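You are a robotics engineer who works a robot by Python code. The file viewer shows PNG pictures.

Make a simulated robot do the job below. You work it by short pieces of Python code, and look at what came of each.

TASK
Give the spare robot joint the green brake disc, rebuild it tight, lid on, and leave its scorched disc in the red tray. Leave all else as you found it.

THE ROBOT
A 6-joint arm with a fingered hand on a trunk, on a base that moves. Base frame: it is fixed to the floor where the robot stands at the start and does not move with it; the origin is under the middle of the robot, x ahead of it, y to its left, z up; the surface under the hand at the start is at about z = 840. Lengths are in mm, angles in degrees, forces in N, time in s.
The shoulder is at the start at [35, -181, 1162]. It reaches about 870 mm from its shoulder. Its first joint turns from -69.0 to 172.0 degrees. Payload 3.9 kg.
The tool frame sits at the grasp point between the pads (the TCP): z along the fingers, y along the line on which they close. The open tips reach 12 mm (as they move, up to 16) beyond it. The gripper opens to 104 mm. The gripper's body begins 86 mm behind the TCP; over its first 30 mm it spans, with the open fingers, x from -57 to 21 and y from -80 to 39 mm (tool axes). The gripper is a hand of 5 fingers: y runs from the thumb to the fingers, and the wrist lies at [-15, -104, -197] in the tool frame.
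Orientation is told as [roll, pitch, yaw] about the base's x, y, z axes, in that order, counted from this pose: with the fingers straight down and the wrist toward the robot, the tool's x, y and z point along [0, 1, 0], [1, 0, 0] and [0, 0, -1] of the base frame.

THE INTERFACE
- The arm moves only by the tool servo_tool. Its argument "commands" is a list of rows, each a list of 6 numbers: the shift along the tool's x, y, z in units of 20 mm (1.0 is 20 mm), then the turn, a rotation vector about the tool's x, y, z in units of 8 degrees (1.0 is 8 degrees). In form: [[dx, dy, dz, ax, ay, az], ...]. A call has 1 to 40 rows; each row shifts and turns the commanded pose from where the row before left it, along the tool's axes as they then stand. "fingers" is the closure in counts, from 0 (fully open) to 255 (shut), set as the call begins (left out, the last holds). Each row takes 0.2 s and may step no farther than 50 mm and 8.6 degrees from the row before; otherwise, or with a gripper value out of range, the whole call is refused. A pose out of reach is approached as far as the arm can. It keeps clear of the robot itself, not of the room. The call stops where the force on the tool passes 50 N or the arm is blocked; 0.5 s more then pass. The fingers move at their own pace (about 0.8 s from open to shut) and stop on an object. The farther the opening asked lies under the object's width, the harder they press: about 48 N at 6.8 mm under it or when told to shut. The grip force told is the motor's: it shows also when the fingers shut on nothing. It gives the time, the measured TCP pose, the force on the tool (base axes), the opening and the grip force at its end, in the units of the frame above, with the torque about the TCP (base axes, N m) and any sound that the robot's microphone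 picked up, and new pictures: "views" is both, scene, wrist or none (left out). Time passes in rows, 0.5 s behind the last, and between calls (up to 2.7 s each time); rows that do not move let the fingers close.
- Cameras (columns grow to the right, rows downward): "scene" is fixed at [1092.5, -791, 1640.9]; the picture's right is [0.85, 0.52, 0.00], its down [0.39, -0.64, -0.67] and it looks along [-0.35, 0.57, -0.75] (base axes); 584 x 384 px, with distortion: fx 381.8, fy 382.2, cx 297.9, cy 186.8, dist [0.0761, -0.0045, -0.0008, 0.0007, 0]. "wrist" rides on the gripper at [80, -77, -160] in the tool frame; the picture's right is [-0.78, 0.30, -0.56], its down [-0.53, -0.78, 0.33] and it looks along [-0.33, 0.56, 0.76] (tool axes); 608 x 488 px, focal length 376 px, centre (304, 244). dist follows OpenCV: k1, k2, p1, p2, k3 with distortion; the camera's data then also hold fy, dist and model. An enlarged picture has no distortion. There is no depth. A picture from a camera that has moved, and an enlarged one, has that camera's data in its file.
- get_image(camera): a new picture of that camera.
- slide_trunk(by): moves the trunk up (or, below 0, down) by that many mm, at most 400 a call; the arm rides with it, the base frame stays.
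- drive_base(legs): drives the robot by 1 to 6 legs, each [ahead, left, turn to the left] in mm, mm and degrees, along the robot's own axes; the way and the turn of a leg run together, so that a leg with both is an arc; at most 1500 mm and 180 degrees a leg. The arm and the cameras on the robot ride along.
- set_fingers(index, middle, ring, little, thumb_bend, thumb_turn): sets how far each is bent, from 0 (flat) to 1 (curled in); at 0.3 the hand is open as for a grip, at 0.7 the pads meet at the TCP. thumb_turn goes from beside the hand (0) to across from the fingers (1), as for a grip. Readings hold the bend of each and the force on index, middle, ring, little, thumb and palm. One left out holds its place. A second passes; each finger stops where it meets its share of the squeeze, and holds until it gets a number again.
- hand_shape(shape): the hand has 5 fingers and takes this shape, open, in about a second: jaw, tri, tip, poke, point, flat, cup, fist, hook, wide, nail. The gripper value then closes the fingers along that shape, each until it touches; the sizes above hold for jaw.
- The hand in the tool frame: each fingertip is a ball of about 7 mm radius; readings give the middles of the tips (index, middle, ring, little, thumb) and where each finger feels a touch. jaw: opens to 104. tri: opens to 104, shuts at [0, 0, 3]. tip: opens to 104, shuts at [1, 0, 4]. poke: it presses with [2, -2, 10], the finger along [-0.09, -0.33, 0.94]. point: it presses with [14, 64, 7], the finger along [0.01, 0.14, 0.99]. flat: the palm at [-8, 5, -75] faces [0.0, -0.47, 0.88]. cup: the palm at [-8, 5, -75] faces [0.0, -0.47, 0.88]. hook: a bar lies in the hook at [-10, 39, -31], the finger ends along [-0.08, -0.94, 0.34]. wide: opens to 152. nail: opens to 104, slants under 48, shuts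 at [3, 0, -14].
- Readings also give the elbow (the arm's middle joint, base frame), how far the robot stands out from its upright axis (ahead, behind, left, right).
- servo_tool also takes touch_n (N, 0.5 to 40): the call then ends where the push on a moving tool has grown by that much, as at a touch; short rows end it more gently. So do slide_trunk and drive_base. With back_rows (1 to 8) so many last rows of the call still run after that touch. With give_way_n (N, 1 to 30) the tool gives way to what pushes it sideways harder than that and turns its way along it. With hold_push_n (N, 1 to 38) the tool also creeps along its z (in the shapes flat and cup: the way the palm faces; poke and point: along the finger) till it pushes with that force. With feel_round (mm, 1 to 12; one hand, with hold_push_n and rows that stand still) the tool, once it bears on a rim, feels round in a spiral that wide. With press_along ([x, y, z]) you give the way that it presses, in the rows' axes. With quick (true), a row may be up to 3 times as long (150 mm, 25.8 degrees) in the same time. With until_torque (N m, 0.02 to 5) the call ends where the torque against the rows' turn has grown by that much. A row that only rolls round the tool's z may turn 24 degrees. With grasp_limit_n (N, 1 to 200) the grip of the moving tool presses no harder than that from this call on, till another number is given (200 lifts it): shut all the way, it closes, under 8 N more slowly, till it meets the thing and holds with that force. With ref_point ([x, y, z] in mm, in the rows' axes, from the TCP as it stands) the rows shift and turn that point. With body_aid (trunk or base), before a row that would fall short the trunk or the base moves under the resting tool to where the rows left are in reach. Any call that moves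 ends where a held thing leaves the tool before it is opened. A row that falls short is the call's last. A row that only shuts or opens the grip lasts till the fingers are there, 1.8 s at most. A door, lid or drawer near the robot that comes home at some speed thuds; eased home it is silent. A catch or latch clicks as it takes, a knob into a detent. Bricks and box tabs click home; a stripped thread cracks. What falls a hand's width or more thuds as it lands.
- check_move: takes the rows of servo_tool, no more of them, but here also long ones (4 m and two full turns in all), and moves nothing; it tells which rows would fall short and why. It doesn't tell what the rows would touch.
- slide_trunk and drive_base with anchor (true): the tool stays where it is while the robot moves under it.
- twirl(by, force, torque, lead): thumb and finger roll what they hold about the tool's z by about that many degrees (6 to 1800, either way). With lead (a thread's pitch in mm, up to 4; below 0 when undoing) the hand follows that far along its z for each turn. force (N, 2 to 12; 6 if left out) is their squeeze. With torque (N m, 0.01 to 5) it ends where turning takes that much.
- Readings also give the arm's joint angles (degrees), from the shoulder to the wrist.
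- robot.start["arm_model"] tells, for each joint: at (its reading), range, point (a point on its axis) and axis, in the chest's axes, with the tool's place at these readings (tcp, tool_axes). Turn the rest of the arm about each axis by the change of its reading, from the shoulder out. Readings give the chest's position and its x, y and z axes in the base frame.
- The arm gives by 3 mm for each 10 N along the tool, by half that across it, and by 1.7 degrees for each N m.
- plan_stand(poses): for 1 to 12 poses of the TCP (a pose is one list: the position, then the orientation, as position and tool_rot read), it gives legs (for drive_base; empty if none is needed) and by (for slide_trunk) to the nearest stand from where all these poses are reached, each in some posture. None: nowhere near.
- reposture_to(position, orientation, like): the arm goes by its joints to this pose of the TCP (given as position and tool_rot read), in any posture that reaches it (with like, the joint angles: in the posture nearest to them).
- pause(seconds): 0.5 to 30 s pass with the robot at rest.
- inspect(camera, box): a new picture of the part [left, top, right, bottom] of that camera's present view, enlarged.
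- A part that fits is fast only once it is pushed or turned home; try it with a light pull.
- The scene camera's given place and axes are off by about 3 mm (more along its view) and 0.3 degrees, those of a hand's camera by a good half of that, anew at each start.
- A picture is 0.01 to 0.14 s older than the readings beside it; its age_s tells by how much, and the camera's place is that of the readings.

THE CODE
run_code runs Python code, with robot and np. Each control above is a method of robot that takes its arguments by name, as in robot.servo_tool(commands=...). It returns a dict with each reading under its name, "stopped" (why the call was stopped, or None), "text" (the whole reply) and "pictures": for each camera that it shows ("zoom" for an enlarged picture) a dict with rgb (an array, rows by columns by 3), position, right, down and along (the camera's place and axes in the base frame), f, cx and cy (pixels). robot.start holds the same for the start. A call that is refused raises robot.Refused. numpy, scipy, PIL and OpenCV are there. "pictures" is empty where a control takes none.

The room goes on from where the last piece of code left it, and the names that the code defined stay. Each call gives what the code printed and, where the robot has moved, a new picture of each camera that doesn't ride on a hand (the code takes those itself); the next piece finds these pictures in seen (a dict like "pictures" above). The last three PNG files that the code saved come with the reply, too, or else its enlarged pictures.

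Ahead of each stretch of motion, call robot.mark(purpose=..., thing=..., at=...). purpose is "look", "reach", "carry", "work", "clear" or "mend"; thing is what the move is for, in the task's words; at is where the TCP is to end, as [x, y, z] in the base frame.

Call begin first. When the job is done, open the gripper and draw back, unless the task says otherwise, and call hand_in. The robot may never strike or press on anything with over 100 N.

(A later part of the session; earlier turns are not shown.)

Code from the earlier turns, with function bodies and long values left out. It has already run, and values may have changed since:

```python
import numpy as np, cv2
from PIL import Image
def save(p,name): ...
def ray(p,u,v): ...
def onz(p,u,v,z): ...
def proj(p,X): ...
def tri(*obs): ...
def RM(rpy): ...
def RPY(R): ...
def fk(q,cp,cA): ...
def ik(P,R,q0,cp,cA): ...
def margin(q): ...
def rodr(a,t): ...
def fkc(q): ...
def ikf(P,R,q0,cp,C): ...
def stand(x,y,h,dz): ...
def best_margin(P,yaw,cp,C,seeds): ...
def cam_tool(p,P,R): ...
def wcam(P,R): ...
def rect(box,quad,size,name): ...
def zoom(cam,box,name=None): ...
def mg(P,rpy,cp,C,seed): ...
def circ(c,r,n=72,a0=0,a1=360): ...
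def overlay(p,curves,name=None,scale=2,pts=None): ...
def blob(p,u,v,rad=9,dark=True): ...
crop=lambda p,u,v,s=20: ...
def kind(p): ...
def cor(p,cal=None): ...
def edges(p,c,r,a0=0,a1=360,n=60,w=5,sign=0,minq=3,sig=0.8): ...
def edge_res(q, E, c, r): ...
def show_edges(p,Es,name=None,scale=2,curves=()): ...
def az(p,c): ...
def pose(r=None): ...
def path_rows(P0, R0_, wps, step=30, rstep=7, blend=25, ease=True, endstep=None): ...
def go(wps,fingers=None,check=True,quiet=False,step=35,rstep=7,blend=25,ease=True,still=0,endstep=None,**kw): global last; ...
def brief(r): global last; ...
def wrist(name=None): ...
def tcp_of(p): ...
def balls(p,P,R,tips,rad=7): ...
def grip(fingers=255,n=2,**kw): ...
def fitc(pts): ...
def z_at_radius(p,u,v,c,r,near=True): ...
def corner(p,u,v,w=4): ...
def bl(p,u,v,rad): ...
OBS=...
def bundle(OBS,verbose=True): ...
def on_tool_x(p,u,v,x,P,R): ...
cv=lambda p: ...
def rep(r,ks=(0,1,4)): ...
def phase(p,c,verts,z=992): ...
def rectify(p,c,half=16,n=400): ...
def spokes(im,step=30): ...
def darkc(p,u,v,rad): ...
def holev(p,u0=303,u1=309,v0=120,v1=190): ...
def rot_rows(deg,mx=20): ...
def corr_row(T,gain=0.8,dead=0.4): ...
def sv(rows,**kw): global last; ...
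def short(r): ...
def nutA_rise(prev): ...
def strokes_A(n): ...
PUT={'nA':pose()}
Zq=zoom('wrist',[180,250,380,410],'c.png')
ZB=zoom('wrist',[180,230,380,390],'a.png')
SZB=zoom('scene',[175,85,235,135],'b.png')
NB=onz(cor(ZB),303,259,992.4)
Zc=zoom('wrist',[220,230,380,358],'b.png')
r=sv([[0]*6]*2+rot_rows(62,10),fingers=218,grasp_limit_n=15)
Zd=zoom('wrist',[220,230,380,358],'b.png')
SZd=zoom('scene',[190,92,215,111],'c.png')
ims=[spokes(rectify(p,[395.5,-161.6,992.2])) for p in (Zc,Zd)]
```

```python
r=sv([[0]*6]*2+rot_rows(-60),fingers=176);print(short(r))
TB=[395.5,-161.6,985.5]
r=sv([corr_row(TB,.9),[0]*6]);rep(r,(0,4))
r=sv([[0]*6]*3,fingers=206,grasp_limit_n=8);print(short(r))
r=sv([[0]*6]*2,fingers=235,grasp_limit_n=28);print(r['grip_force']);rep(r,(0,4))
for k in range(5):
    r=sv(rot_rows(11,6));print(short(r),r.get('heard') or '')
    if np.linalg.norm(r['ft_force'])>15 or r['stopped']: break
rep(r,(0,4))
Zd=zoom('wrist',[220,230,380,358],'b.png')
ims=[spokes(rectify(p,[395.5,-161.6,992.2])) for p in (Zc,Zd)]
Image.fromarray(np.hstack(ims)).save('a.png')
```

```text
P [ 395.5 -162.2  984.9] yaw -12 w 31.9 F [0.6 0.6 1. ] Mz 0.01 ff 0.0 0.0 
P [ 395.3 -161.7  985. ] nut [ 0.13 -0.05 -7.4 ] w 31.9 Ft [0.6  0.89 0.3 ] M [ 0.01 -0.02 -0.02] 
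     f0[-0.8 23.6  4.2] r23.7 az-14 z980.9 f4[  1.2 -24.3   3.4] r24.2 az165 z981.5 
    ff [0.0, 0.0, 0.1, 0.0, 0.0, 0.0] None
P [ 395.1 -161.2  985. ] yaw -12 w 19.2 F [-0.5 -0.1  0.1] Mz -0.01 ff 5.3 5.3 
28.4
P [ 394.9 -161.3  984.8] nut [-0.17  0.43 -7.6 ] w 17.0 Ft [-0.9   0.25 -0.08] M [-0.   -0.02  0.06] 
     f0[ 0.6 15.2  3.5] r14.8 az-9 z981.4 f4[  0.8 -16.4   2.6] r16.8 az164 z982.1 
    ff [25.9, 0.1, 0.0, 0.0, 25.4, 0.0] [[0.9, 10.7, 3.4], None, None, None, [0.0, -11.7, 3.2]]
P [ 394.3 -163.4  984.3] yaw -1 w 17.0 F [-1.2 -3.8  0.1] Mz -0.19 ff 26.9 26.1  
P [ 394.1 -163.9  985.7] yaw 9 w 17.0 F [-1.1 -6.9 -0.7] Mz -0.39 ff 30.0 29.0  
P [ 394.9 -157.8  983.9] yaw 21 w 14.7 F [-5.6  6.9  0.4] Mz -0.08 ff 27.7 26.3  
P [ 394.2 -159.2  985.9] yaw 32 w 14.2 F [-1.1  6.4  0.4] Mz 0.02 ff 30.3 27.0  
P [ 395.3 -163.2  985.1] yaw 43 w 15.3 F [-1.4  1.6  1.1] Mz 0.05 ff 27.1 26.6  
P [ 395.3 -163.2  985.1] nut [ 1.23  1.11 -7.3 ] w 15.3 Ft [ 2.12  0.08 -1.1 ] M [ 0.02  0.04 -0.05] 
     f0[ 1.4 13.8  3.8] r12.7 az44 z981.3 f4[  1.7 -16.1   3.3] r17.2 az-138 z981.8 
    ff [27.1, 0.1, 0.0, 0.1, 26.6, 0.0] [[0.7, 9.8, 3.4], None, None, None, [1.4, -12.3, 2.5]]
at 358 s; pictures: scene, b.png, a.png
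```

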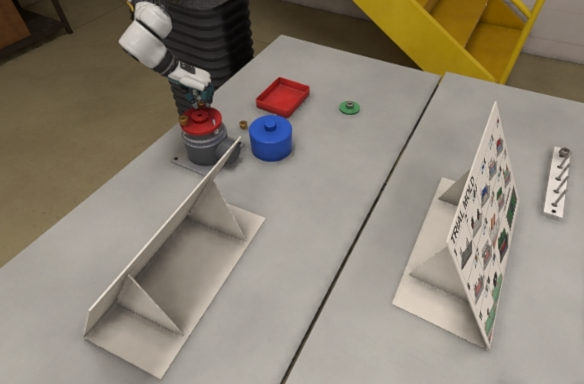

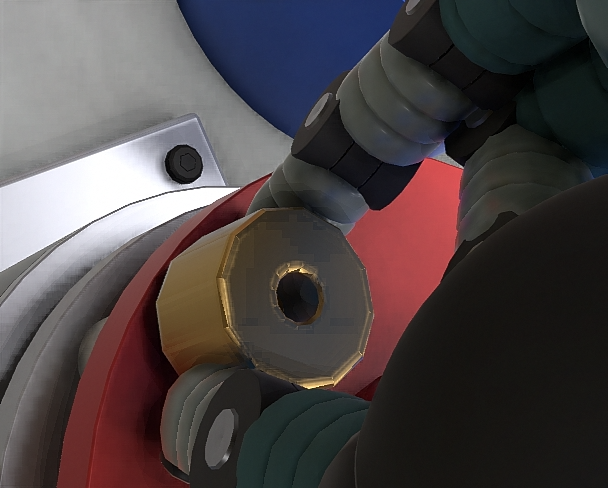

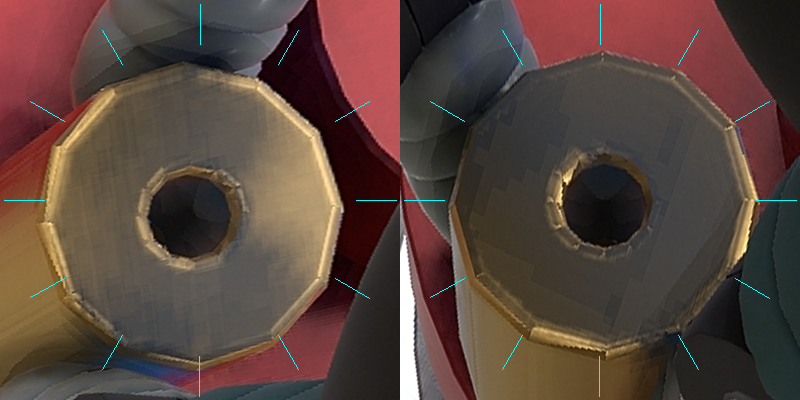

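```python
def unscrew(T0,span,n,done=0,eff=0.88,verbose=True):
    # starts gripped at the end of a stroke; ends gripped at the end of a stroke
    for i in range(n):
        T_=[T0[0],T0[1],T0[2]+done/360]
        r=sv([[0]*6,corr_row(T_,.5,1.2)]+rot_rows(-span),fingers=178)
        r=sv([[0]*6]*3+rot_rows(span),fingers=212,grasp_limit_n=10);done+=span*eff
        if verbose: print(i,round(done),short(r),r.get('heard') or '')
        if min(r['finger forces'][0],r['finger forces'][4])<1.5 or np.linalg.norm(r['ft_force'])>12 or r['stopped'] or 'heard' in r['text']:
            print('CHECK',short(r));break
    return done
SB0=zoom('scene',[190,92,215,111])
r=sv([[0]*6]*2+rot_rows(-57),fingers=178);print(short(r))
r=sv([[0]*6]*3+rot_rows(60),fingers=212,grasp_limit_n=10);print(short(r))
SB1=zoom('scene',[190,92,215,111])
dB=unscrew([395.5,-161.6,987.5],60,20,done=105)
SB2=zoom('scene',[190,92,215,111])
Image.fromarray(np.hstack([p['rgb'][120:385,150:450] for p in (SZd,SB1,SB2)])).resize((1350,398)).save('a.png')
```

```text
P [ 396.4 -163.   985.6] yaw -14 w 33.6 F [-0.5  0.   0. ] Mz 0.00 ff 0.1 0.1 
P [ 396.  -162.7  985.8] yaw 46 w 19.9 F [-2.6  1.9 -0.4] Mz -0.02 ff 8.7 8.9 
0 158 P [ 395.2 -162.5  987.6] yaw 46 w 22.3 F [-1.7  0.7 -0.6] Mz -0.01 ff 6.9 7.3  
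1 211 P [ 396.3 -162.5  987.1] yaw 46 w 20.4 F [-0.7  1.1  1.3] Mz -0.03 ff 7.8 8.3  
2 263 P [ 394.9 -161.5  987.4] yaw 46 w 22.3 F [-2.4 -0.5  1.3] Mz 0.03 ff 7.1 8.5  
3 316 P [ 394.8 -162.4  987.5] yaw 46 w 19.3 F [-1.1  1.   0.9] Mz -0.04 ff 4.6 4.7  
4 369 P [ 395.7 -162.9  986.9] yaw 46 w 21.4 F [-2.2  1.7  0. ] Mz -0.06 ff 8.2 8.3  
5 422 P [ 394.4 -160.8  988.2] yaw 46 w 18.7 F [-2.3  0.7 -0.2] Mz -0.03 ff 8.5 9.5  
6 475 P [ 396.  -163.1  988.7] yaw 46 w 21.7 F [-3.1  0.5 -0.1] Mz -0.03 ff 7.2 9.0  
7 527 P [ 395.5 -160.5  989. ] yaw 46 w 19.7 F [-3.6 -1.9 -0.4] Mz -0.01 ff 6.6 9.3  
8 580 P [ 394.4 -162.4  987.2] yaw 46 w 21.6 F [-3.9  0.4  0.3] Mz -0.01 ff 7.9 9.5  
9 633 P [ 395.2 -160.8  989.1] yaw 46 w 22.5 F [-2.8 -1.2 -0.3] Mz -0.01 ff 7.3 9.3  
10 686 P [ 395.7 -160.5  989. ] yaw 46 w 21.2 F [-2.1  0.8 -0.5] Mz -0.03 ff 8.5 9.3  
11 739 P [ 395.8 -160.8  990.1] yaw 46 w 20.1 F [-1.7  1.3  1.6] Mz -0.07 ff 7.2 8.3  
12 791 P [ 393.3 -161.   988.4] yaw 46 w 20.7 F [-3.7 -1.3  0.8] Mz -0.04 ff 6.6 10.2  
13 844 P [ 395.2 -162.5  988.8] yaw 46 w 19.8 F [-4.1  0.6 -0.6] Mz -0.04 ff 7.4 9.2  
14 897 P [ 395.7 -162.8  988.8] yaw 46 w 24.8 F [-3.6  0.9  0.6] Mz -0.04 ff 6.2 8.7  
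15 950 P [ 395.9 -162.4  988.2] yaw 46 w 21.1 F [-2.   1.9 -0.4] Mz -0.04 ff 8.7 8.8  
16 1003 P [ 396.  -160.8  990.7] yaw 46 w 20.3 F [-4.6  0.3  1.5] Mz -0.04 ff 6.1 9.6  
17 1055 P [ 394.7 -161.7  990. ] yaw 46 w 20.9 F [-4.2  2.4  0. ] Mz -0.03 ff 8.3 9.9  
18 1108 P [ 395.4 -162.6  990.2] yaw 46 w 22.7 F [-3.7  0.5  0.3] Mz -0.04 ff 6.6 9.2  
19 1161 P [ 395.5 -160.8  988.8] yaw 46 w 23.1 F [-4.3 -0.1 -0.2] Mz -0.06 ff 7.3 9.3
at 462 s; pictures: scene, a.png
```

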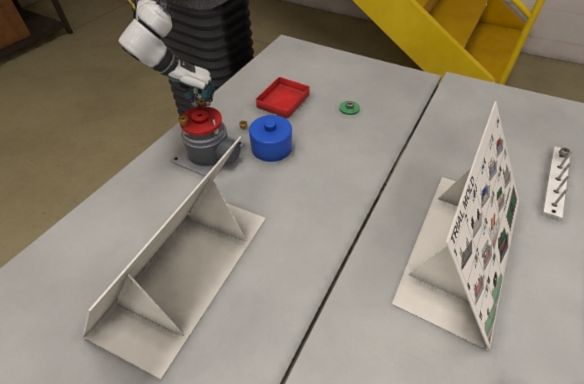

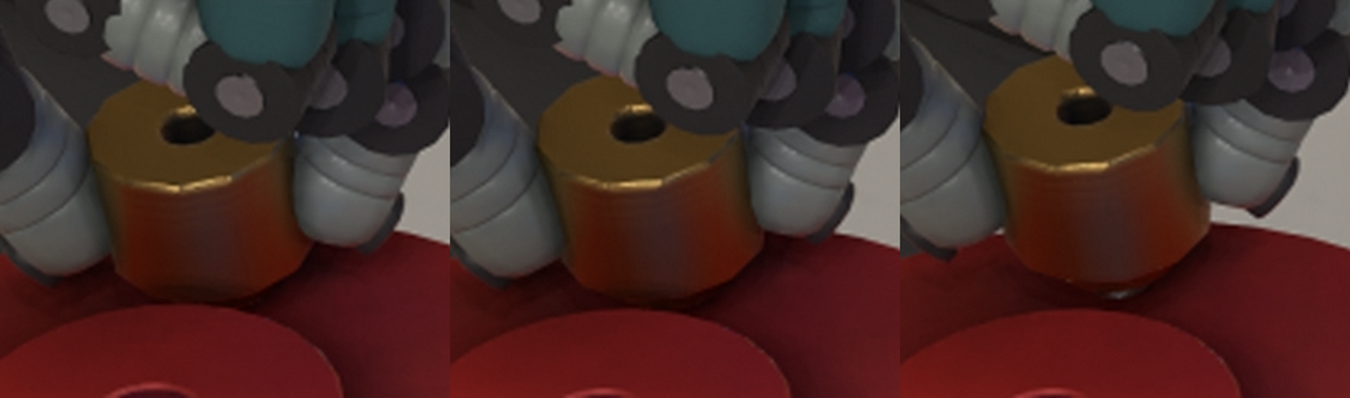

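```python
def holeB(p,prev):
    v=int(206-prev*4.75);u=int(272-prev*1.1);g=p['rgb'].astype(float)[v:v+25,u-3:u+3,0].mean(1)
    k=g[:10].argmin();t=(g[k]+np.median(g[14:]))/2;b=k
    while g[b]<t:b+=1
    return v+b-(g[b]-t)/(g[b]-g[b-1])
b0=holeB(SZd,0);hB=[(b0-holeB(SB2,2.8))/4.75];print(b0,hB)
for i in range(10):
    dB=unscrew([395.5,-161.6,987.5],60,1,done=dB,eff=.76)
    p=zoom('scene',[190,92,215,111]);hB.append((b0-holeB(p,hB[-1]))/4.75);print(round(hB[-1],2))
    if hB[-1]>3.7 or (len(hB)>2 and hB[-1]-hB[-3]<0.1): break
save(p,'a.png')
```

```text
215.74825174825176 [np.float64(2.7413174490991783)]
0 1207 P [ 396.3 -160.9  991. ] yaw 46 w 20.9 F [-2.9  1.2  1.1] Mz -0.04 ff 8.5 9.9  
2.81
0 1252 P [ 394.8 -160.6  991.3] yaw 46 w 22.1 F [-4.5 -0.7  0.6] Mz -0.04 ff 6.3 9.5  
2.92
0 1298 P [ 396.6 -161.2  992.4] yaw 46 w 20.8 F [-4.7  1.3  0.1] Mz -0.04 ff 7.7 9.1  
3.1
0 1343 P [ 395.9 -161.8  990.6] yaw 46 w 20.6 F [-3.2  2.1  0.7] Mz 0.00 ff 8.1 9.4  
3.21
0 1389 P [ 396.6 -161.7  990.5] yaw 46 w 23.5 F [-3.7  1.2 -0.4] Mz -0.04 ff 7.2 9.0  
3.27
0 1435 P [ 395.9 -160.7  990.2] yaw 46 w 19.1 F [-0.4  0.4  0. ] Mz -0.08 ff 9.4 9.3  
3.45
0 1480 P [ 396.2 -161.2  991.3] yaw 46 w 20.0 F [-5.1  0.9 -0.2] Mz -0.04 ff 7.5 10.5  
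3.6
0 1526 P [ 394.7 -163.2  990.5] yaw 46 w 22.8 F [-3.2  0.1  0.8] Mz -0.02 ff 6.9 9.1  
3.69
0 1571 P [ 395.6 -161.5  992.3] yaw 46 w 17.8 F [-2.5  0.3  0. ] Mz 0.00 ff 6.6 7.7  
3.78
at 509 s; pictures: scene, a.png
```

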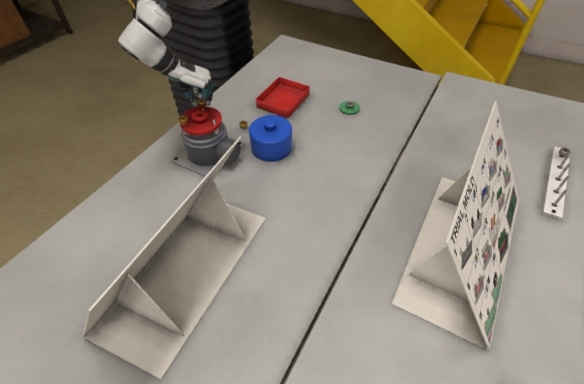

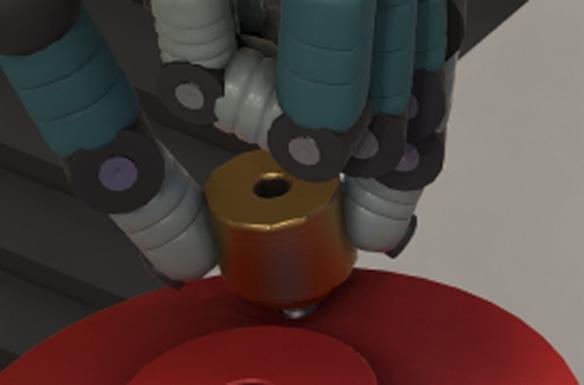

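```python
rows=[[0,0,-0.15,0,0,0]]*3+[[0,0,-0.25,0,0,0]]*3
print(robot.check_move(commands=rows)['text'][:200])
robot.mark(purpose='carry',thing='second brass nut',at=[385,-50,856])
r=sv(rows,touch_n=3);print(short(r))
SZe=zoom('scene',[185,85,220,114],'b.png');Ze=zoom('wrist',[220,230,380,390],'a.png')
```

```text
every row is in reach
fingertips at the last pose, as now bent (base frame): [[406.0, -148.0, 1012.0], [400.0, -166.0, 1074.0], [410.0, -180.0, 1081.0], [418.0, -189.0, 1086.0], [382.0, -172.0, 1013.0
P [ 397.6 -159.4 1008.7] yaw 46 w 17.2 F [-0.6 -0.3 -0.7] Mz 0.02 ff 0.0 0.0 stopped in row 6: the held thing left the tool; the commanded pose is now the measured one
at 511 s; pictures: scene, b.png, a.png
```

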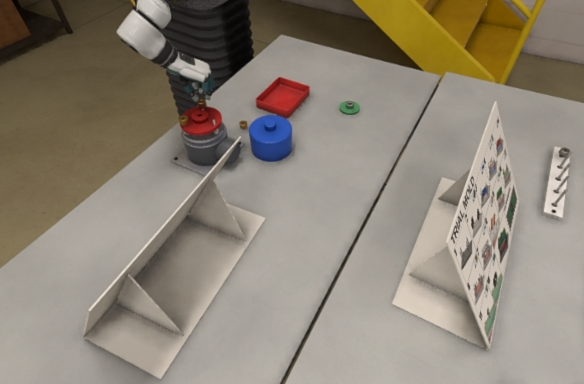

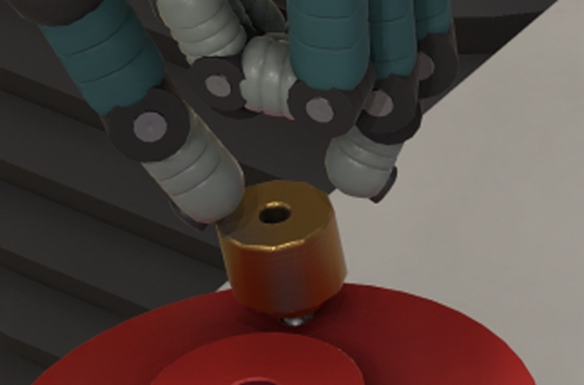

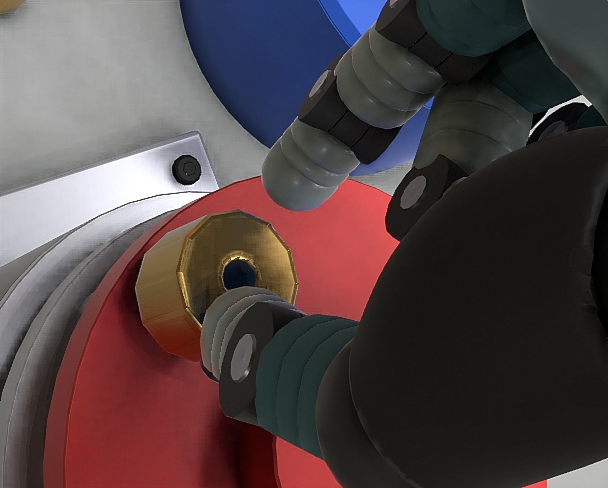

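```python
p=zoom('scene',[190,92,215,111]);print((b0-holeB(p,3.8))/4.75)
robot.mark(purpose='work',thing='second brass nut',at=[395.5,-161.6,991])
r=go([([396,-161,1008],[0,0,30]),([395.5,-161.6,1000],[0,0,0]),([395.5,-161.6,991],[0,0,-14])],fingers=172,step=6,rstep=8,blend=3,quiet=True,still=1);print(short(r))
if np.abs(pose()[0]-[395.5,-161.6,991]).max()>1.3: r=sv([corr_row([395.5,-161.6,991],.8),[0]*6]);print(short(r))
r=sv([[0]*6]*3+rot_rows(60),fingers=212,grasp_limit_n=10);print(short(r))
p=zoom('scene',[190,92,215,111]);hB.append((b0-holeB(p,hB[-1]))/4.75);print(round(hB[-1],2))
for i in range(3):
    if hB[-1]-hB[-2]<0.04: break
    dB=unscrew([395.5,-161.6,991],60,1,done=0,eff=.76)
    p=zoom('scene',[190,92,215,111]);hB.append((b0-holeB(p,hB[-1]))/4.75);print(round(hB[-1],2))
save(p,'a.png')
```

```text
3.8171192135538496
P [ 396.  -161.1  990.6] yaw -14 w 32.3 F [ 0.1 -0.2 -0.1] Mz -0.01 ff 0.0 0.0 
P [ 396.2 -161.8  991.7] yaw 46 w 20.3 F [-1.9  0.4  0.2] Mz 0.01 ff 8.1 9.0 
3.4
at 515 s; pictures: scene, a.png
```

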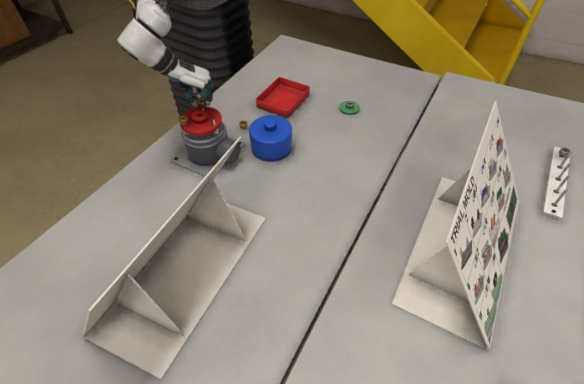

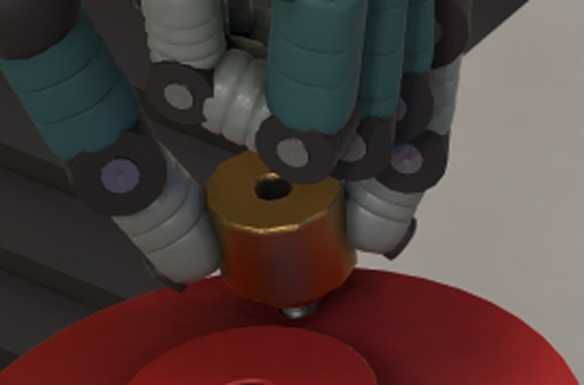

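```python
robot.mark(purpose='carry',thing='second brass nut',at=[385,-50,856])
r=sv([[-0.02,-0.02,-0.1,0,0,0]]+[[0,0,-0.15,0,0,0]]*2);print(short(r))
p=zoom('scene',[190,88,215,111],'c.png')
if r['ft_force'][2]>-3 and r['finger forces'][0]>3:
    r=sv([[0,0,-0.25,0,0,0]]*4);print(short(r))
SZe=zoom('scene',[185,85,220,114],'b.png');Ze=zoom('wrist',[220,230,380,390],'a.png')
```

```text
P [ 396.  -161.3  999.8] yaw 46 w 20.3 F [-1.6  0.3 -1.1] Mz 0.03 ff 8.0 8.8 
P [ 395.6 -162.  1019.5] yaw 46 w 20.3 F [ 0.3  0.  -0.9] Mz 0.01 ff 8.3 8.4
at 518 s; pictures: scene, c.png, b.png, a.png
```

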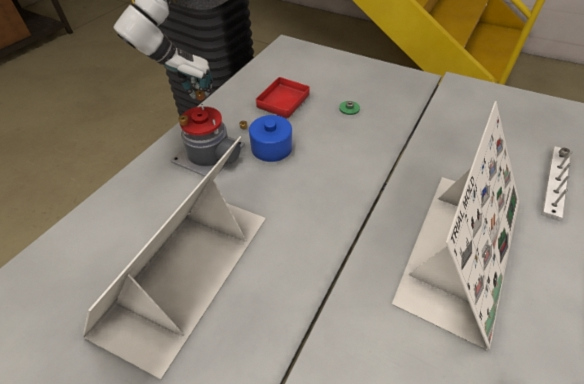

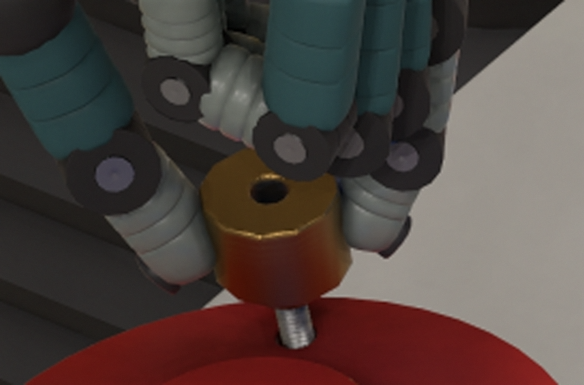

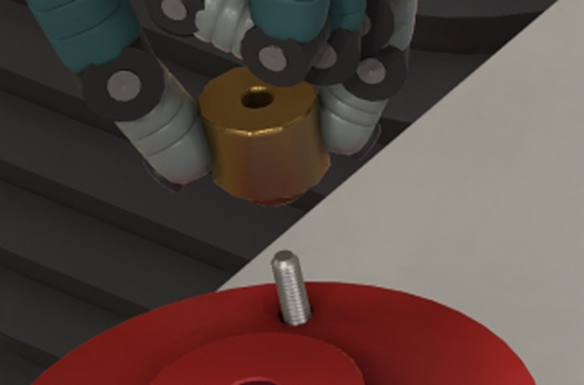

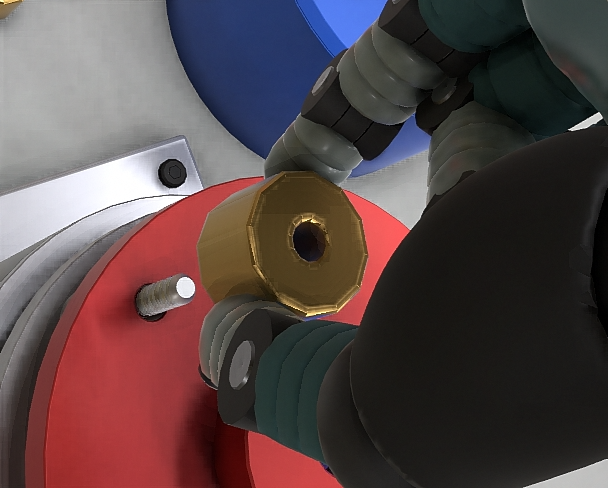

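```python
OBS['sB']=[(Ze,185,288),(SZe,284,256)]
print('stud B',tri(*[(cor(p),u,v) for p,u,v in OBS['sB']]),'stud A',onz(cor(SZB),356,265,987))
r=go([([390,-90,1015],[0,0,15]),([385,-50,940],[0,0,-15]),([385,-50,866],None)],blend=45,quiet=True);print(short(r))
r=go([([385,-50,850],None)],step=2.5,ease=False,touch_n=1.5,quiet=True);print(short(r))
PUT['nB']=pose()
if r['stopped'] and 852<r['position'][2]<860:
    robot.mark(purpose='clear',thing='second brass nut',at=[385,-50,900])
    r=sv([[0]*6]*2,fingers=165)
    P,_=pose();r=go([([P[0],P[1],885],None)],quiet=True,step=15,ease=False)
    Zq=zoom('wrist',[180,250,380,410],'c.png')
    robot.mark(purpose='reach',thing='third brass nut',at=[398.6,-241.5,986])
    r=go([([385,-65,1020],None),([398.6,-241.5,1030],[0,0,-76]),([398.6,-241.5,1008],None)],blend=40,still=1)
    ZC=zoom('wrist',[180,230,380,390],'a.png');SZC=zoom('scene',[165,90,225,140],'b.png')
```

```text
stud B (array([ 393.94, -160.89,  984.53]), [0.3, 0.3]) stud A [ 467.46 -199.71  987.  ]
P [383.3 -48.5 865.6] yaw -15 w 20.4 F [ 0.7 -0.6 -0.6] Mz -0.02 ff 8.6 8.6 
P [384.7 -52.7 856.1] yaw -15 w 20.6 F [-0.1 -0.1 -0.2] Mz 0.03 ff 8.5 8.7 stopped in row 7: the force on the tool changed by as much as was asked; the commanded pose now lies on the row's line, as far along as the tool got
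None t 529.7 P [400.7, -241.4, 1010.1] [-0.2, -0.2, -75.6] F [-0.8, -0.3, -1.1] M [-0.01, -0.03, -0.02] w 38.9 g 0.1 ff [0.0, 0.0, 0.0, 0.0, 0.0, 0.0]
    ["joints allow a turn about the tool's z of: [40.0, -90.0]"]
at 530 s; pictures: scene, c.png, a.png, b.png
```

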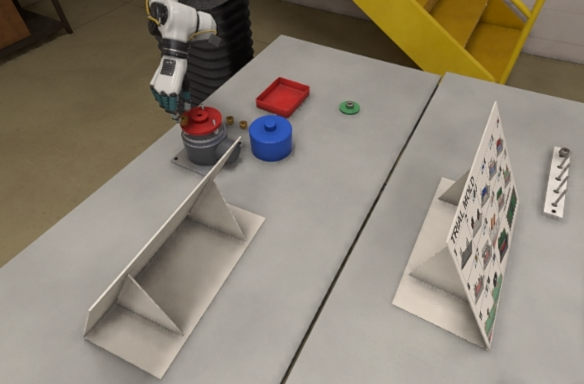

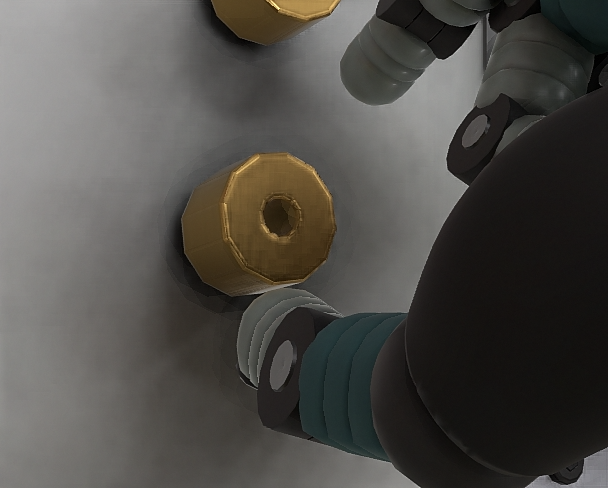

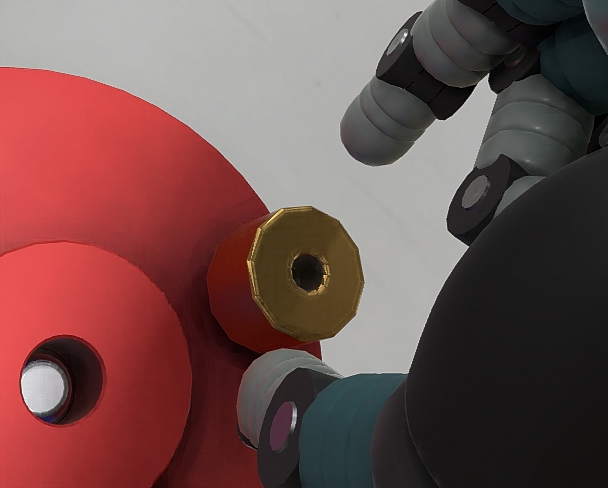

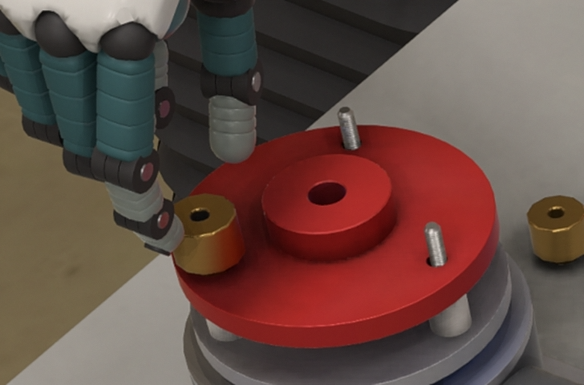

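```python
NUTPOS={'A':np.array([437.2,-50.0]),'B':onz(cor(Zq),281,216,860.3)[:2]};print(NUTPOS)
NC=onz(cor(ZC),310,273,992.4);print(NC,onz(cor(SZC),199,214,992.4))
NA=np.array([NC[0],NC[1],992.4]);TC=[NC[0],NC[1],985.7]
r=go([([NC[0],NC[1],986.5],[0,0,-76])],fingers=176,step=6,endstep=2,still=1,quiet=True);rep(r,(0,4))
if np.abs(pose()[0]-TC).max()>1.3:
    r=sv([corr_row(TC,.8),[0]*6]);rep(r,(0,4))
r=sv([[0]*6]*3,fingers=206,grasp_limit_n=7);print(short(r))
if min(r['finger forces'][0],r['finger forces'][4])>1.5 and abs(r['ft_force'][2])<4:
    robot.mark(purpose='work',thing='third brass nut',at=[float(NC[0]),float(NC[1]),990])
    r=sv([[0]*6]*2+rot_rows(14,7),fingers=235,grasp_limit_n=29);print(short(r))
    for k in range(4):
        r=sv(rot_rows(5,5));print(short(r),r.get('heard') or '')
        if np.linalg.norm(r['ft_force'])>15 or r['stopped'] or abs(r['moment'][2])<0.12: break
    if not r['stopped']: r=sv(rot_rows(6-r['tool_rot'][2],12));print(short(r))
SC0=zoom('scene',[172,108,197,127],'b.png');Zc=zoom('wrist',[220,230,380,358],'a.png')
```

```text
{'A': array([437.2, -50. ]), 'B': array([385.45, -53.36])}
[ 398.28 -240.03  992.4 ] [ 398.67 -241.74  992.4 ]
P [ 396.5 -238.   984.1] nut [ 1.2   2.4  -8.31] w 30.3 Ft [ 0.53 -1.31 -0.5 ] M [ 0.   -0.02 -0.01] 
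     f0[-0.1 22.7  4.1] r20.3 az-80 z980.0 f4[ -0.1 -23.8   3.9] r26.2 az107 z980.2 
    ff [0.0, 0.1, 0.0, 0.1, 0.0, 0.0] None
P [ 399.3 -239.6  984.5] nut [-1.13  0.17 -7.89] w 30.8 Ft [-0.3  -0.48 -0.6 ] M [-0.01  0.01  0.01] 
     f0[ 0.1 24.1  3.5] r24.0 az-73 z981.0 f4[ -0.1 -23.8   3.9] r24.0 az102 z980.6 
    ff [0.1, 0.1, 0.0, 0.0, 0.1, 0.1] None
P [ 399.2 -240.   984.5] yaw -76 w 21.6 F [ 0.7 -1.2 -0.2] Mz 0.02 ff 3.5 2.6 
P [ 396.3 -242.3  985.3] yaw -62 w 17.4 F [-1.1 -1.7  0.2] Mz -0.12 ff 27.2 26.4 
P [ 396.5 -242.5  985.4] yaw -58 w 17.0 F [-2.9 -2.1 -0.1] Mz -0.17 ff 26.8 25.6  
P [ 396.8 -242.5  985.5] yaw -53 w 17.0 F [-0.7 -1.6 -0.8] Mz -0.22 ff 28.1 26.2  
P [ 397.6 -242.9  984.8] yaw -48 w 17.0 F [-1.1 -2.2 -1. ] Mz -0.33 ff 30.2 28.0  
P [ 403.1 -228.4  982.9] yaw -42 w 13.7 F [-5.8 17.1 -2.8] Mz -0.20 ff 0.1 20.0  
P [ 398.6 -227.2  983.5] yaw -42 w 7.4 F [-2.5 15.2  1.8] Mz -0.09 ff 0.0 0.0 stopped in row 1: the held thing left the tool; the commanded pose is now the measured one
at 538 s; pictures: scene, b.png, a.png
```

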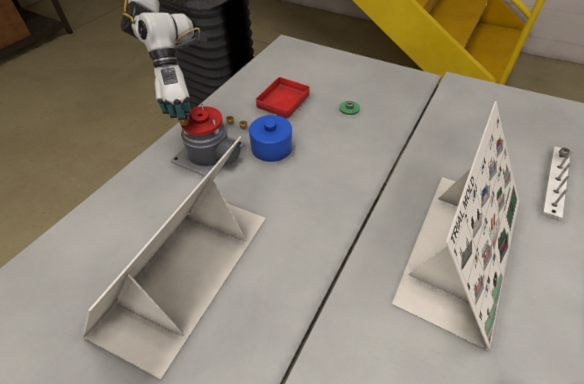

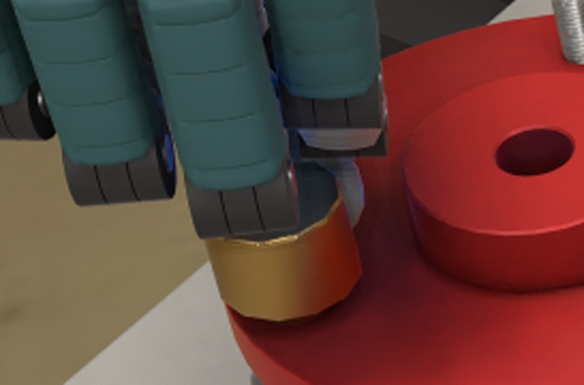

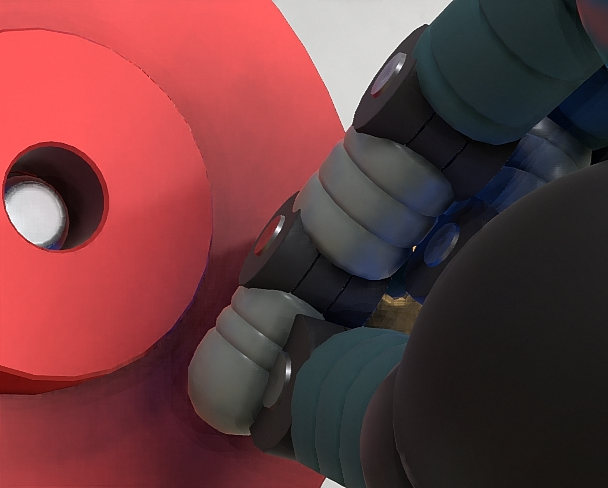

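```python
robot.mark(purpose='mend',thing='third brass nut',at=[398.3,-240.5,986])
r=go([([399.5,-225,990],None),([399,-228,1010],None)],step=6,blend=3,quiet=True);print(short(r))
r=robot.hand_shape(shape='tri');last=r
TC=np.array([398.3,-240.6,986.0]);NA=np.array([398.3,-240.6,992.4]);T3=TC-RM([0,0,-72])@np.array([0,1.2,0])
r=go([([T3[0],T3[1],1006],[0,0,-72]),(T3+[0,0,.5],None)],fingers=172,step=5,endstep=2,blend=5,still=1,quiet=True);rep(r)
if np.abs(pose()[0]-T3).max()>1.3:
    r=sv([corr_row(T3,.8),[0]*6]);rep(r)
r=sv([[0]*6]*4,fingers=208,grasp_limit_n=7);rep(r)
Zc=zoom('wrist',[220,230,380,358],'a.png')
```

```text
P [ 400.9 -233.1 1009.7] yaw -42 w 6.9 F [-0.1  0.1 -0.6] Mz 0.02 ff 0.1 0.0 
P [ 398.6 -240.5  986.2] nut [-0.33  0.   -6.2 ] w 34.1 Ft [ 0.25 -0.45  0.1 ] M [-0.03 -0.01  0.03] 
     f0[ 9.8 23.8  3.5] r25.9 az-49 z982.7 f1[-8.9 23.6  4.2] r25.1 az-92 z982.0 f4[ -0.6 -25.4   3.6] r25.4 az109 z982.6 
    ff [0.1, 0.1, 0.0, 0.0, 0.0, 0.1] None
P [ 398.4 -240.5  986.3] nut [-0.14  0.06 -6.1 ] w 21.6 Ft [-0.23 -0.27 -0.32] M [-0.04 -0.01 -0.01] 
     f0[ 7.6 16.9  3.2] r18.5 az-47 z983.1 f1[-8.7 16.2  3.6] r18.3 az-100 z982.7 f4[ -0.3 -16.4   1.5] r16.5 az109 z984.8 
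    ff [1.3, 2.7, 0.0, 0.1, 3.9, 0.0] [[5.8, 11.7, 3.3], [-5.3, 12.1, 3.2], None, None, [0.9, -11.2, 1.4]]
at 545 s; pictures: scene, a.png
```

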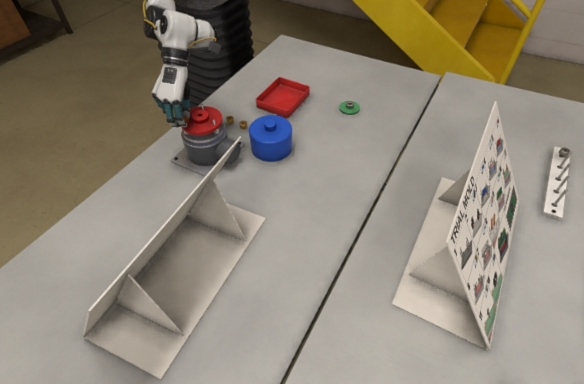

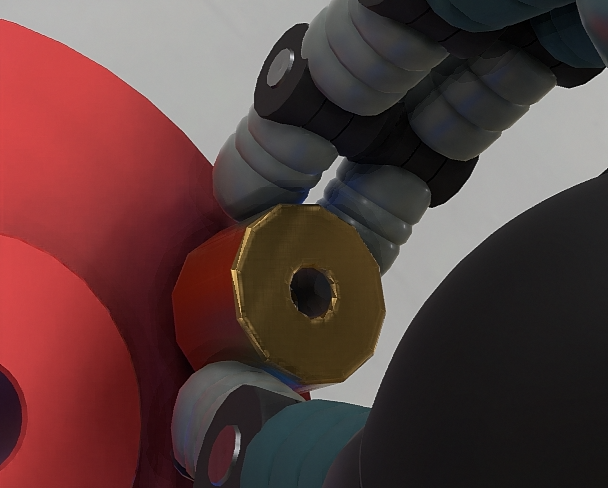

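```python
robot.mark(purpose='work',thing='third brass nut',at=[398.3,-240.6,987])
r=sv([[0]*6]*3,fingers=240,grasp_limit_n=32);print(r['grip_force']);rep(r)
for k in range(6):
    r=sv(rot_rows(8,4));print(short(r),r['finger forces'][1],r.get('heard') or '')
    if np.linalg.norm(r['ft_force'])>14 or r['stopped']: break
rep(r)
Zd=zoom('wrist',[220,230,380,358],'b.png')
ims=[spokes(rectify(p,[398.3,-240.6,992.2])) for p in (ZC,Zc,Zd)]
Image.fromarray(np.hstack(ims)).save('a.png')
```

```text
31.6
P [ 399.7 -239.2  985.7] nut [-1.77  0.88 -6.7 ] w 16.3 Ft [-0.46 -2.17  0.06] M [-0.04  0.02 -0.1 ] 
     f0[ 8.8 14.4  3.7] r17.1 az-34 z982.0 f1[-11.2  14.7   2.9] r16.7 az-106 z982.8 f4[ -0.6 -14.3   2.1] r15.2 az104 z983.6 
    ff [12.3, 13.5, 0.0, 0.0, 28.7, 0.1] [[4.7, 12.6, 3.4], [-8.1, 11.8, 3.3], None, None, [-0.2, -9.3, 2.1]]
P [ 397.3 -239.4  985.6] yaw -64 w 16.0 F [-0.4  1.6  0.4] Mz 0.00 ff 13.2 26.9  14.4 
P [ 397.9 -237.6  984.9] yaw -56 w 16.1 F [-1.6  1.4  0.3] Mz -0.06 ff 11.9 27.4  14.4 
P [ 396.4 -241.7  985.1] yaw -49 w 15.0 F [-4.2  0.7 -0.4] Mz -0.24 ff 15.4 30.9  31.1 
P [ 394.6 -242.7  986. ] yaw -41 w 15.1 F [-4.8 -4.7  0.3] Mz -0.41 ff 18.3 35.8  40.9 
P [ 394.9 -242.9  986. ] yaw -33 w 15.1 F [-5.  -3.5 -0.3] Mz -0.33 ff 17.4 35.2  40.7 
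P [ 399.9 -234.   985.1] yaw -24 w 14.3 F [-1.   9.3  0. ] Mz 0.06 ff 17.5 26.3  16.4 
P [ 399.9 -234.   985.1] nut [-6.66  1.25 -7.31] w 14.3 Ft [ 8.11 -4.67 -0.  ] M [-0.13  0.03 -0.06] 
     f0[8.3 7.3 0.5] r16.2 az44 z984.7 f1[-12.   16.    3.6] r15.7 az-43 z981.6 f4[-17.5 -10.8  -2.2] r16.2 az-162 z987.2 
    ff [17.5, 16.4, 0.0, 0.0, 26.3, 0.0] [[4.3, 7.6, 0.9], [-9.4, 12.6, 3.5], None, None, [-16.4, -7.9, -1.5]]
at 551 s; pictures: scene, b.png, a.png
```

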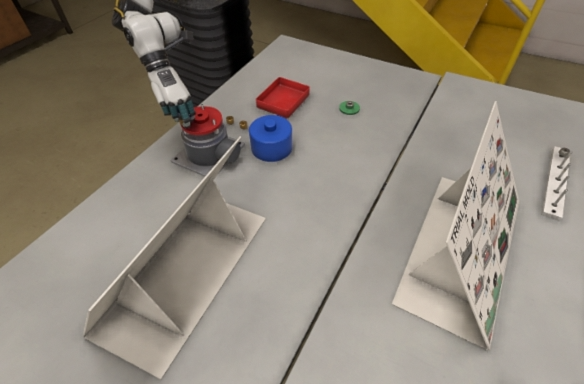

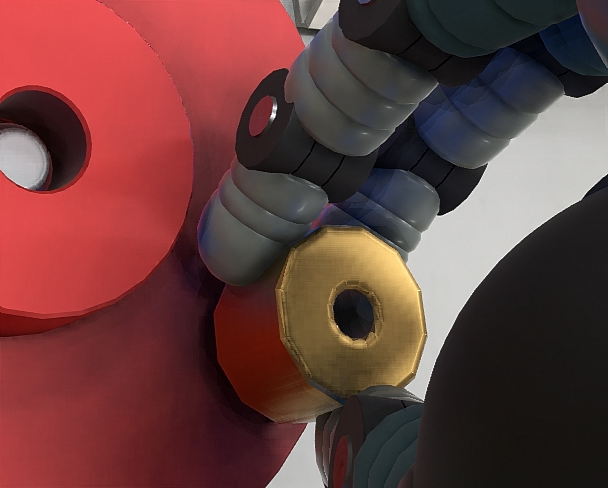

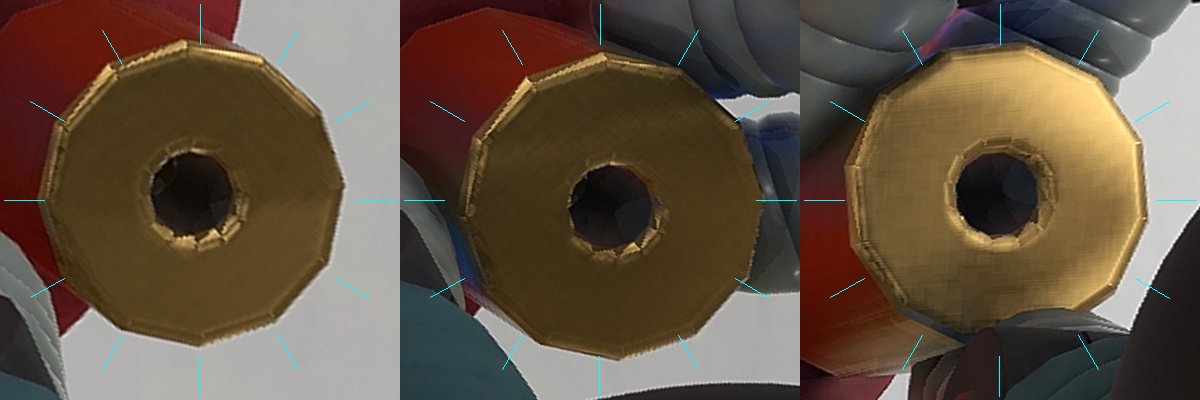

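```python
r=sv([[0]*6]*3,fingers=168);print(short(r))
r=go([([398.3,-240.6,987],[0,0,-72])],quiet=True,rstep=8);print(short(r))
r=robot.hand_shape(shape='tip');last=r
r=sv([[0]*6]*2+[corr_row([398.3,-240.6,987],.7),[0,0,0,0,0,0.5],[0]*6],fingers=178);print(short(r))
SC0=zoom('scene',[172,108,197,127],'b.png')
r=sv([[0]*6]*4+rot_rows(82),fingers=212,grasp_limit_n=10);print(short(r))
SC1=zoom('scene',[172,108,197,127],'c.png')
dC=unscrew([398.3,-240.6,987.5],82,14,done=110,eff=.83)
SC2=zoom('scene',[172,108,197,127],'a.png')
```

```text
P [ 400.3 -235.4  985.4] yaw -24 w 34.9 F [ 0.2  0.6 -1.1] Mz 0.01 ff 0.0 0.1 
P [ 396.6 -242.9  987. ] yaw -72 w 35.1 F [-0.9 -1.1 -0.2] Mz -0.02 ff 0.0 0.1 
P [ 396.7 -242.1  986.8] yaw -76 w 31.3 F [ 0.   0.5 -0.3] Mz 0.00 ff 0.0 0.0 
P [ 398.6 -242.9  985.5] yaw 6 w 20.2 F [1.9 1.3 1.2] Mz -0.02 ff 9.5 7.7 
0 178 P [ 397.2 -242.7  988.1] yaw 5 w 20.8 F [ 2.2  0.7 -1.5] Mz -0.03 ff 9.4 7.2  
1 246 P [ 398.6 -240.6  988.2] yaw 6 w 19.6 F [1.4 0.7 0. ] Mz -0.06 ff 4.1 2.1  
2 314 P [ 399.8 -241.3  986.2] yaw 6 w 20.4 F [ 0.8 -1.4  0.1] Mz -0.03 ff 9.1 8.2  
3 382 P [ 399.  -241.9  988.6] yaw 6 w 22.6 F [ 1.2 -1.9  1.1] Mz -0.06 ff 9.0 7.4  
4 450 P [ 397.7 -242.6  989.3] yaw 6 w 21.5 F [2.9 1.9 0.2] Mz 0.00 ff 9.3 7.2  
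5 518 P [ 398.  -240.6  988.9] yaw 6 w 22.6 F [ 1.7 -2.2  0.4] Mz -0.05 ff 6.2 5.4  
6 586 P [ 398.9 -241.1  989.2] yaw 6 w 22.3 F [-1.2 -2.2  0.2] Mz -0.05 ff 6.8 7.7  
7 654 P [ 397.9 -240.7  988.8] yaw 6 w 22.2 F [-0.1 -1.   2. ] Mz -0.03 ff 7.5 7.8  
8 723 P [ 397.5 -240.2  988.9] yaw 5 w 22.7 F [ 0.5 -2.2 -0.2] Mz -0.02 ff 3.0 2.3  
9 791 P [ 398.1 -240.4  989.2] yaw 6 w 21.7 F [-1.7 -1.8  1.2] Mz -0.01 ff 7.3 8.6  
10 859 P [ 397.  -240.7  988.5] yaw 6 w 20.6 F [ 0.4 -3.2 -0.2] Mz -0.03 ff 7.7 8.0  
11 927 P [ 398.2 -240.1  989.2] yaw 6 w 21.4 F [-2.4 -3.5  2.1] Mz -0.04 ff 7.8 9.1  
12 995 P [ 398.4 -239.4  990.1] yaw 6 w 20.8 F [ 1.3 -2.5  0.5] Mz -0.01 ff 7.9 7.6  
13 1063 P [ 398.6 -240.9  990.1] yaw 6 w 24.0 F [ 0.5 -1.6  0.3] Mz -0.04 ff 6.6 6.9
at 642 s; pictures: scene, b.png, c.png, a.png
```

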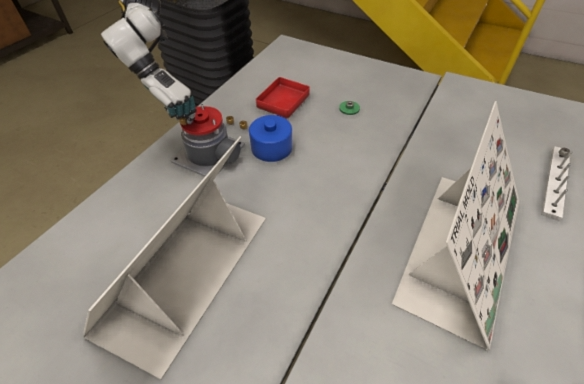

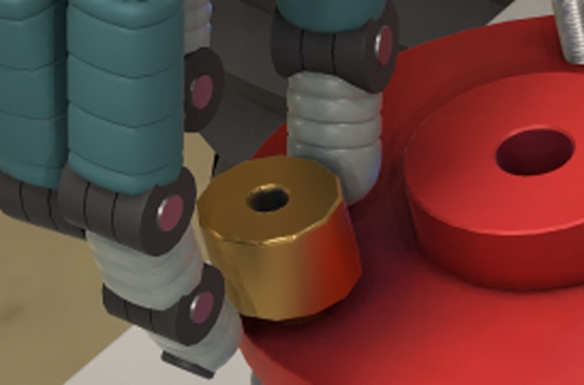

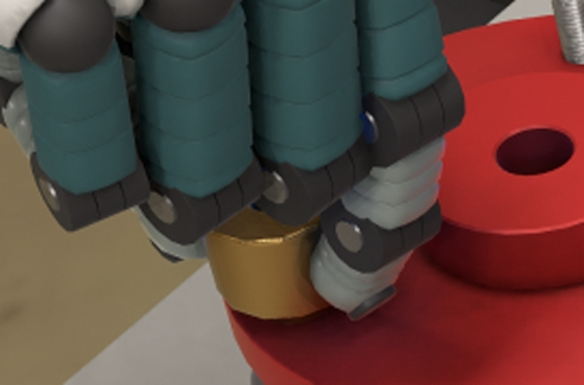

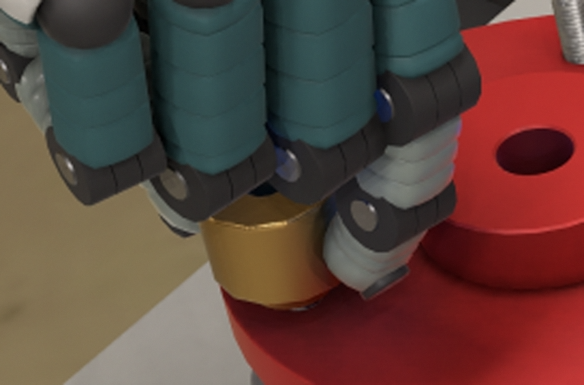

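```python
def holeC(p,prev):
    v=int(198-prev*4.7);u=int(round(268-prev*1.5));return holev(p,u-3,u+3,v-30,v+28)[2]
c0_=holeC(SC0,0);hC=[2.9]
for i in range(8):
    r=sv([[0]*6,corr_row([398.3,-240.6,988+hC[-1]],.5,1.2)]+rot_rows(-82),fingers=178)
    p=zoom('scene',[172,108,197,127]);hC.append((c0_-holeC(p,hC[-1]))/4.7+0.12)
    r=sv([[0]*6]*3+rot_rows(82),fingers=212,grasp_limit_n=10);print(round(hC[-1],2),short(r),r.get('heard') or '')
    if hC[-1]>3.7 or (i>0 and hC[-1]-hC[-2]<0.06) or min(r['finger forces'][0],r['finger forces'][4])<1.5: break
save(p,'a.png');SC2=zoom('scene',[172,108,197,127],'b.png')
```

```text
3.44 P [ 398.  -241.4  989.7] yaw 6 w 20.9 F [-1.4 -0.2 -0.1] Mz -0.03 ff 7.0 8.5  
3.64 P [ 397.5 -240.9  991. ] yaw 6 w 21.7 F [-1.8 -1.1  2. ] Mz -0.03 ff 7.4 9.4  
3.87 P [ 399.1 -239.1  990.2] yaw 6 w 20.5 F [-0.6 -2.   0.4] Mz 0.02 ff 7.6 8.5
at 659 s; pictures: scene, a.png, b.png
```

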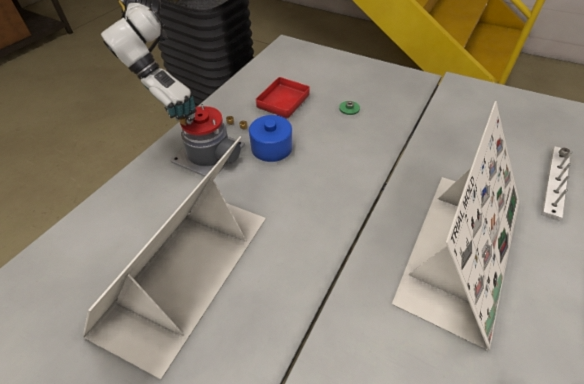

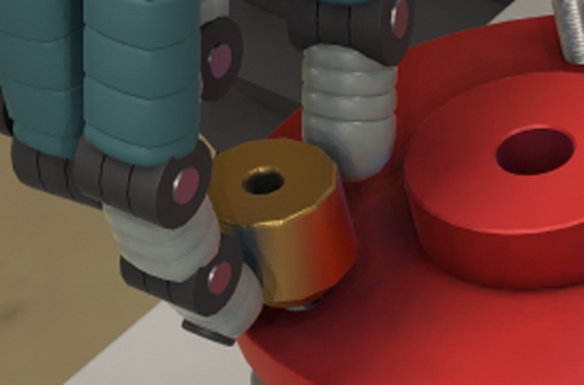

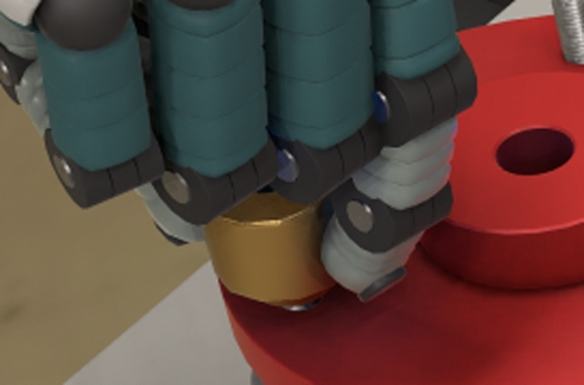

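```python
robot.mark(purpose='carry',thing='third brass nut',at=[335,-50,856])
r=sv([[-0.04,0,-0.08,0,0,0]]+[[0,0,-0.1,0,0,0]]*2);print(short(r))
if r['ft_force'][2]>-2.5 and r['finger forces'][0]>3:
    r=sv([[0,0,-0.25,0,0,0]]*5);print(short(r))
SZe=zoom('scene',[168,98,203,127],'b.png');Ze=zoom('wrist',[220,230,380,390],'a.png')
```

```text
P [ 397.2 -241.   994.6] yaw 6 w 20.9 F [-1.1 -1.6 -1.9] Mz -0.03 ff 6.6 8.3 
P [ 396.4 -240.4 1022.6] yaw 6 w 21.8 F [ 0.5  0.3 -1. ] Mz -0.01 ff 8.7 8.8
at 662 s; pictures: scene, b.png, a.png
```

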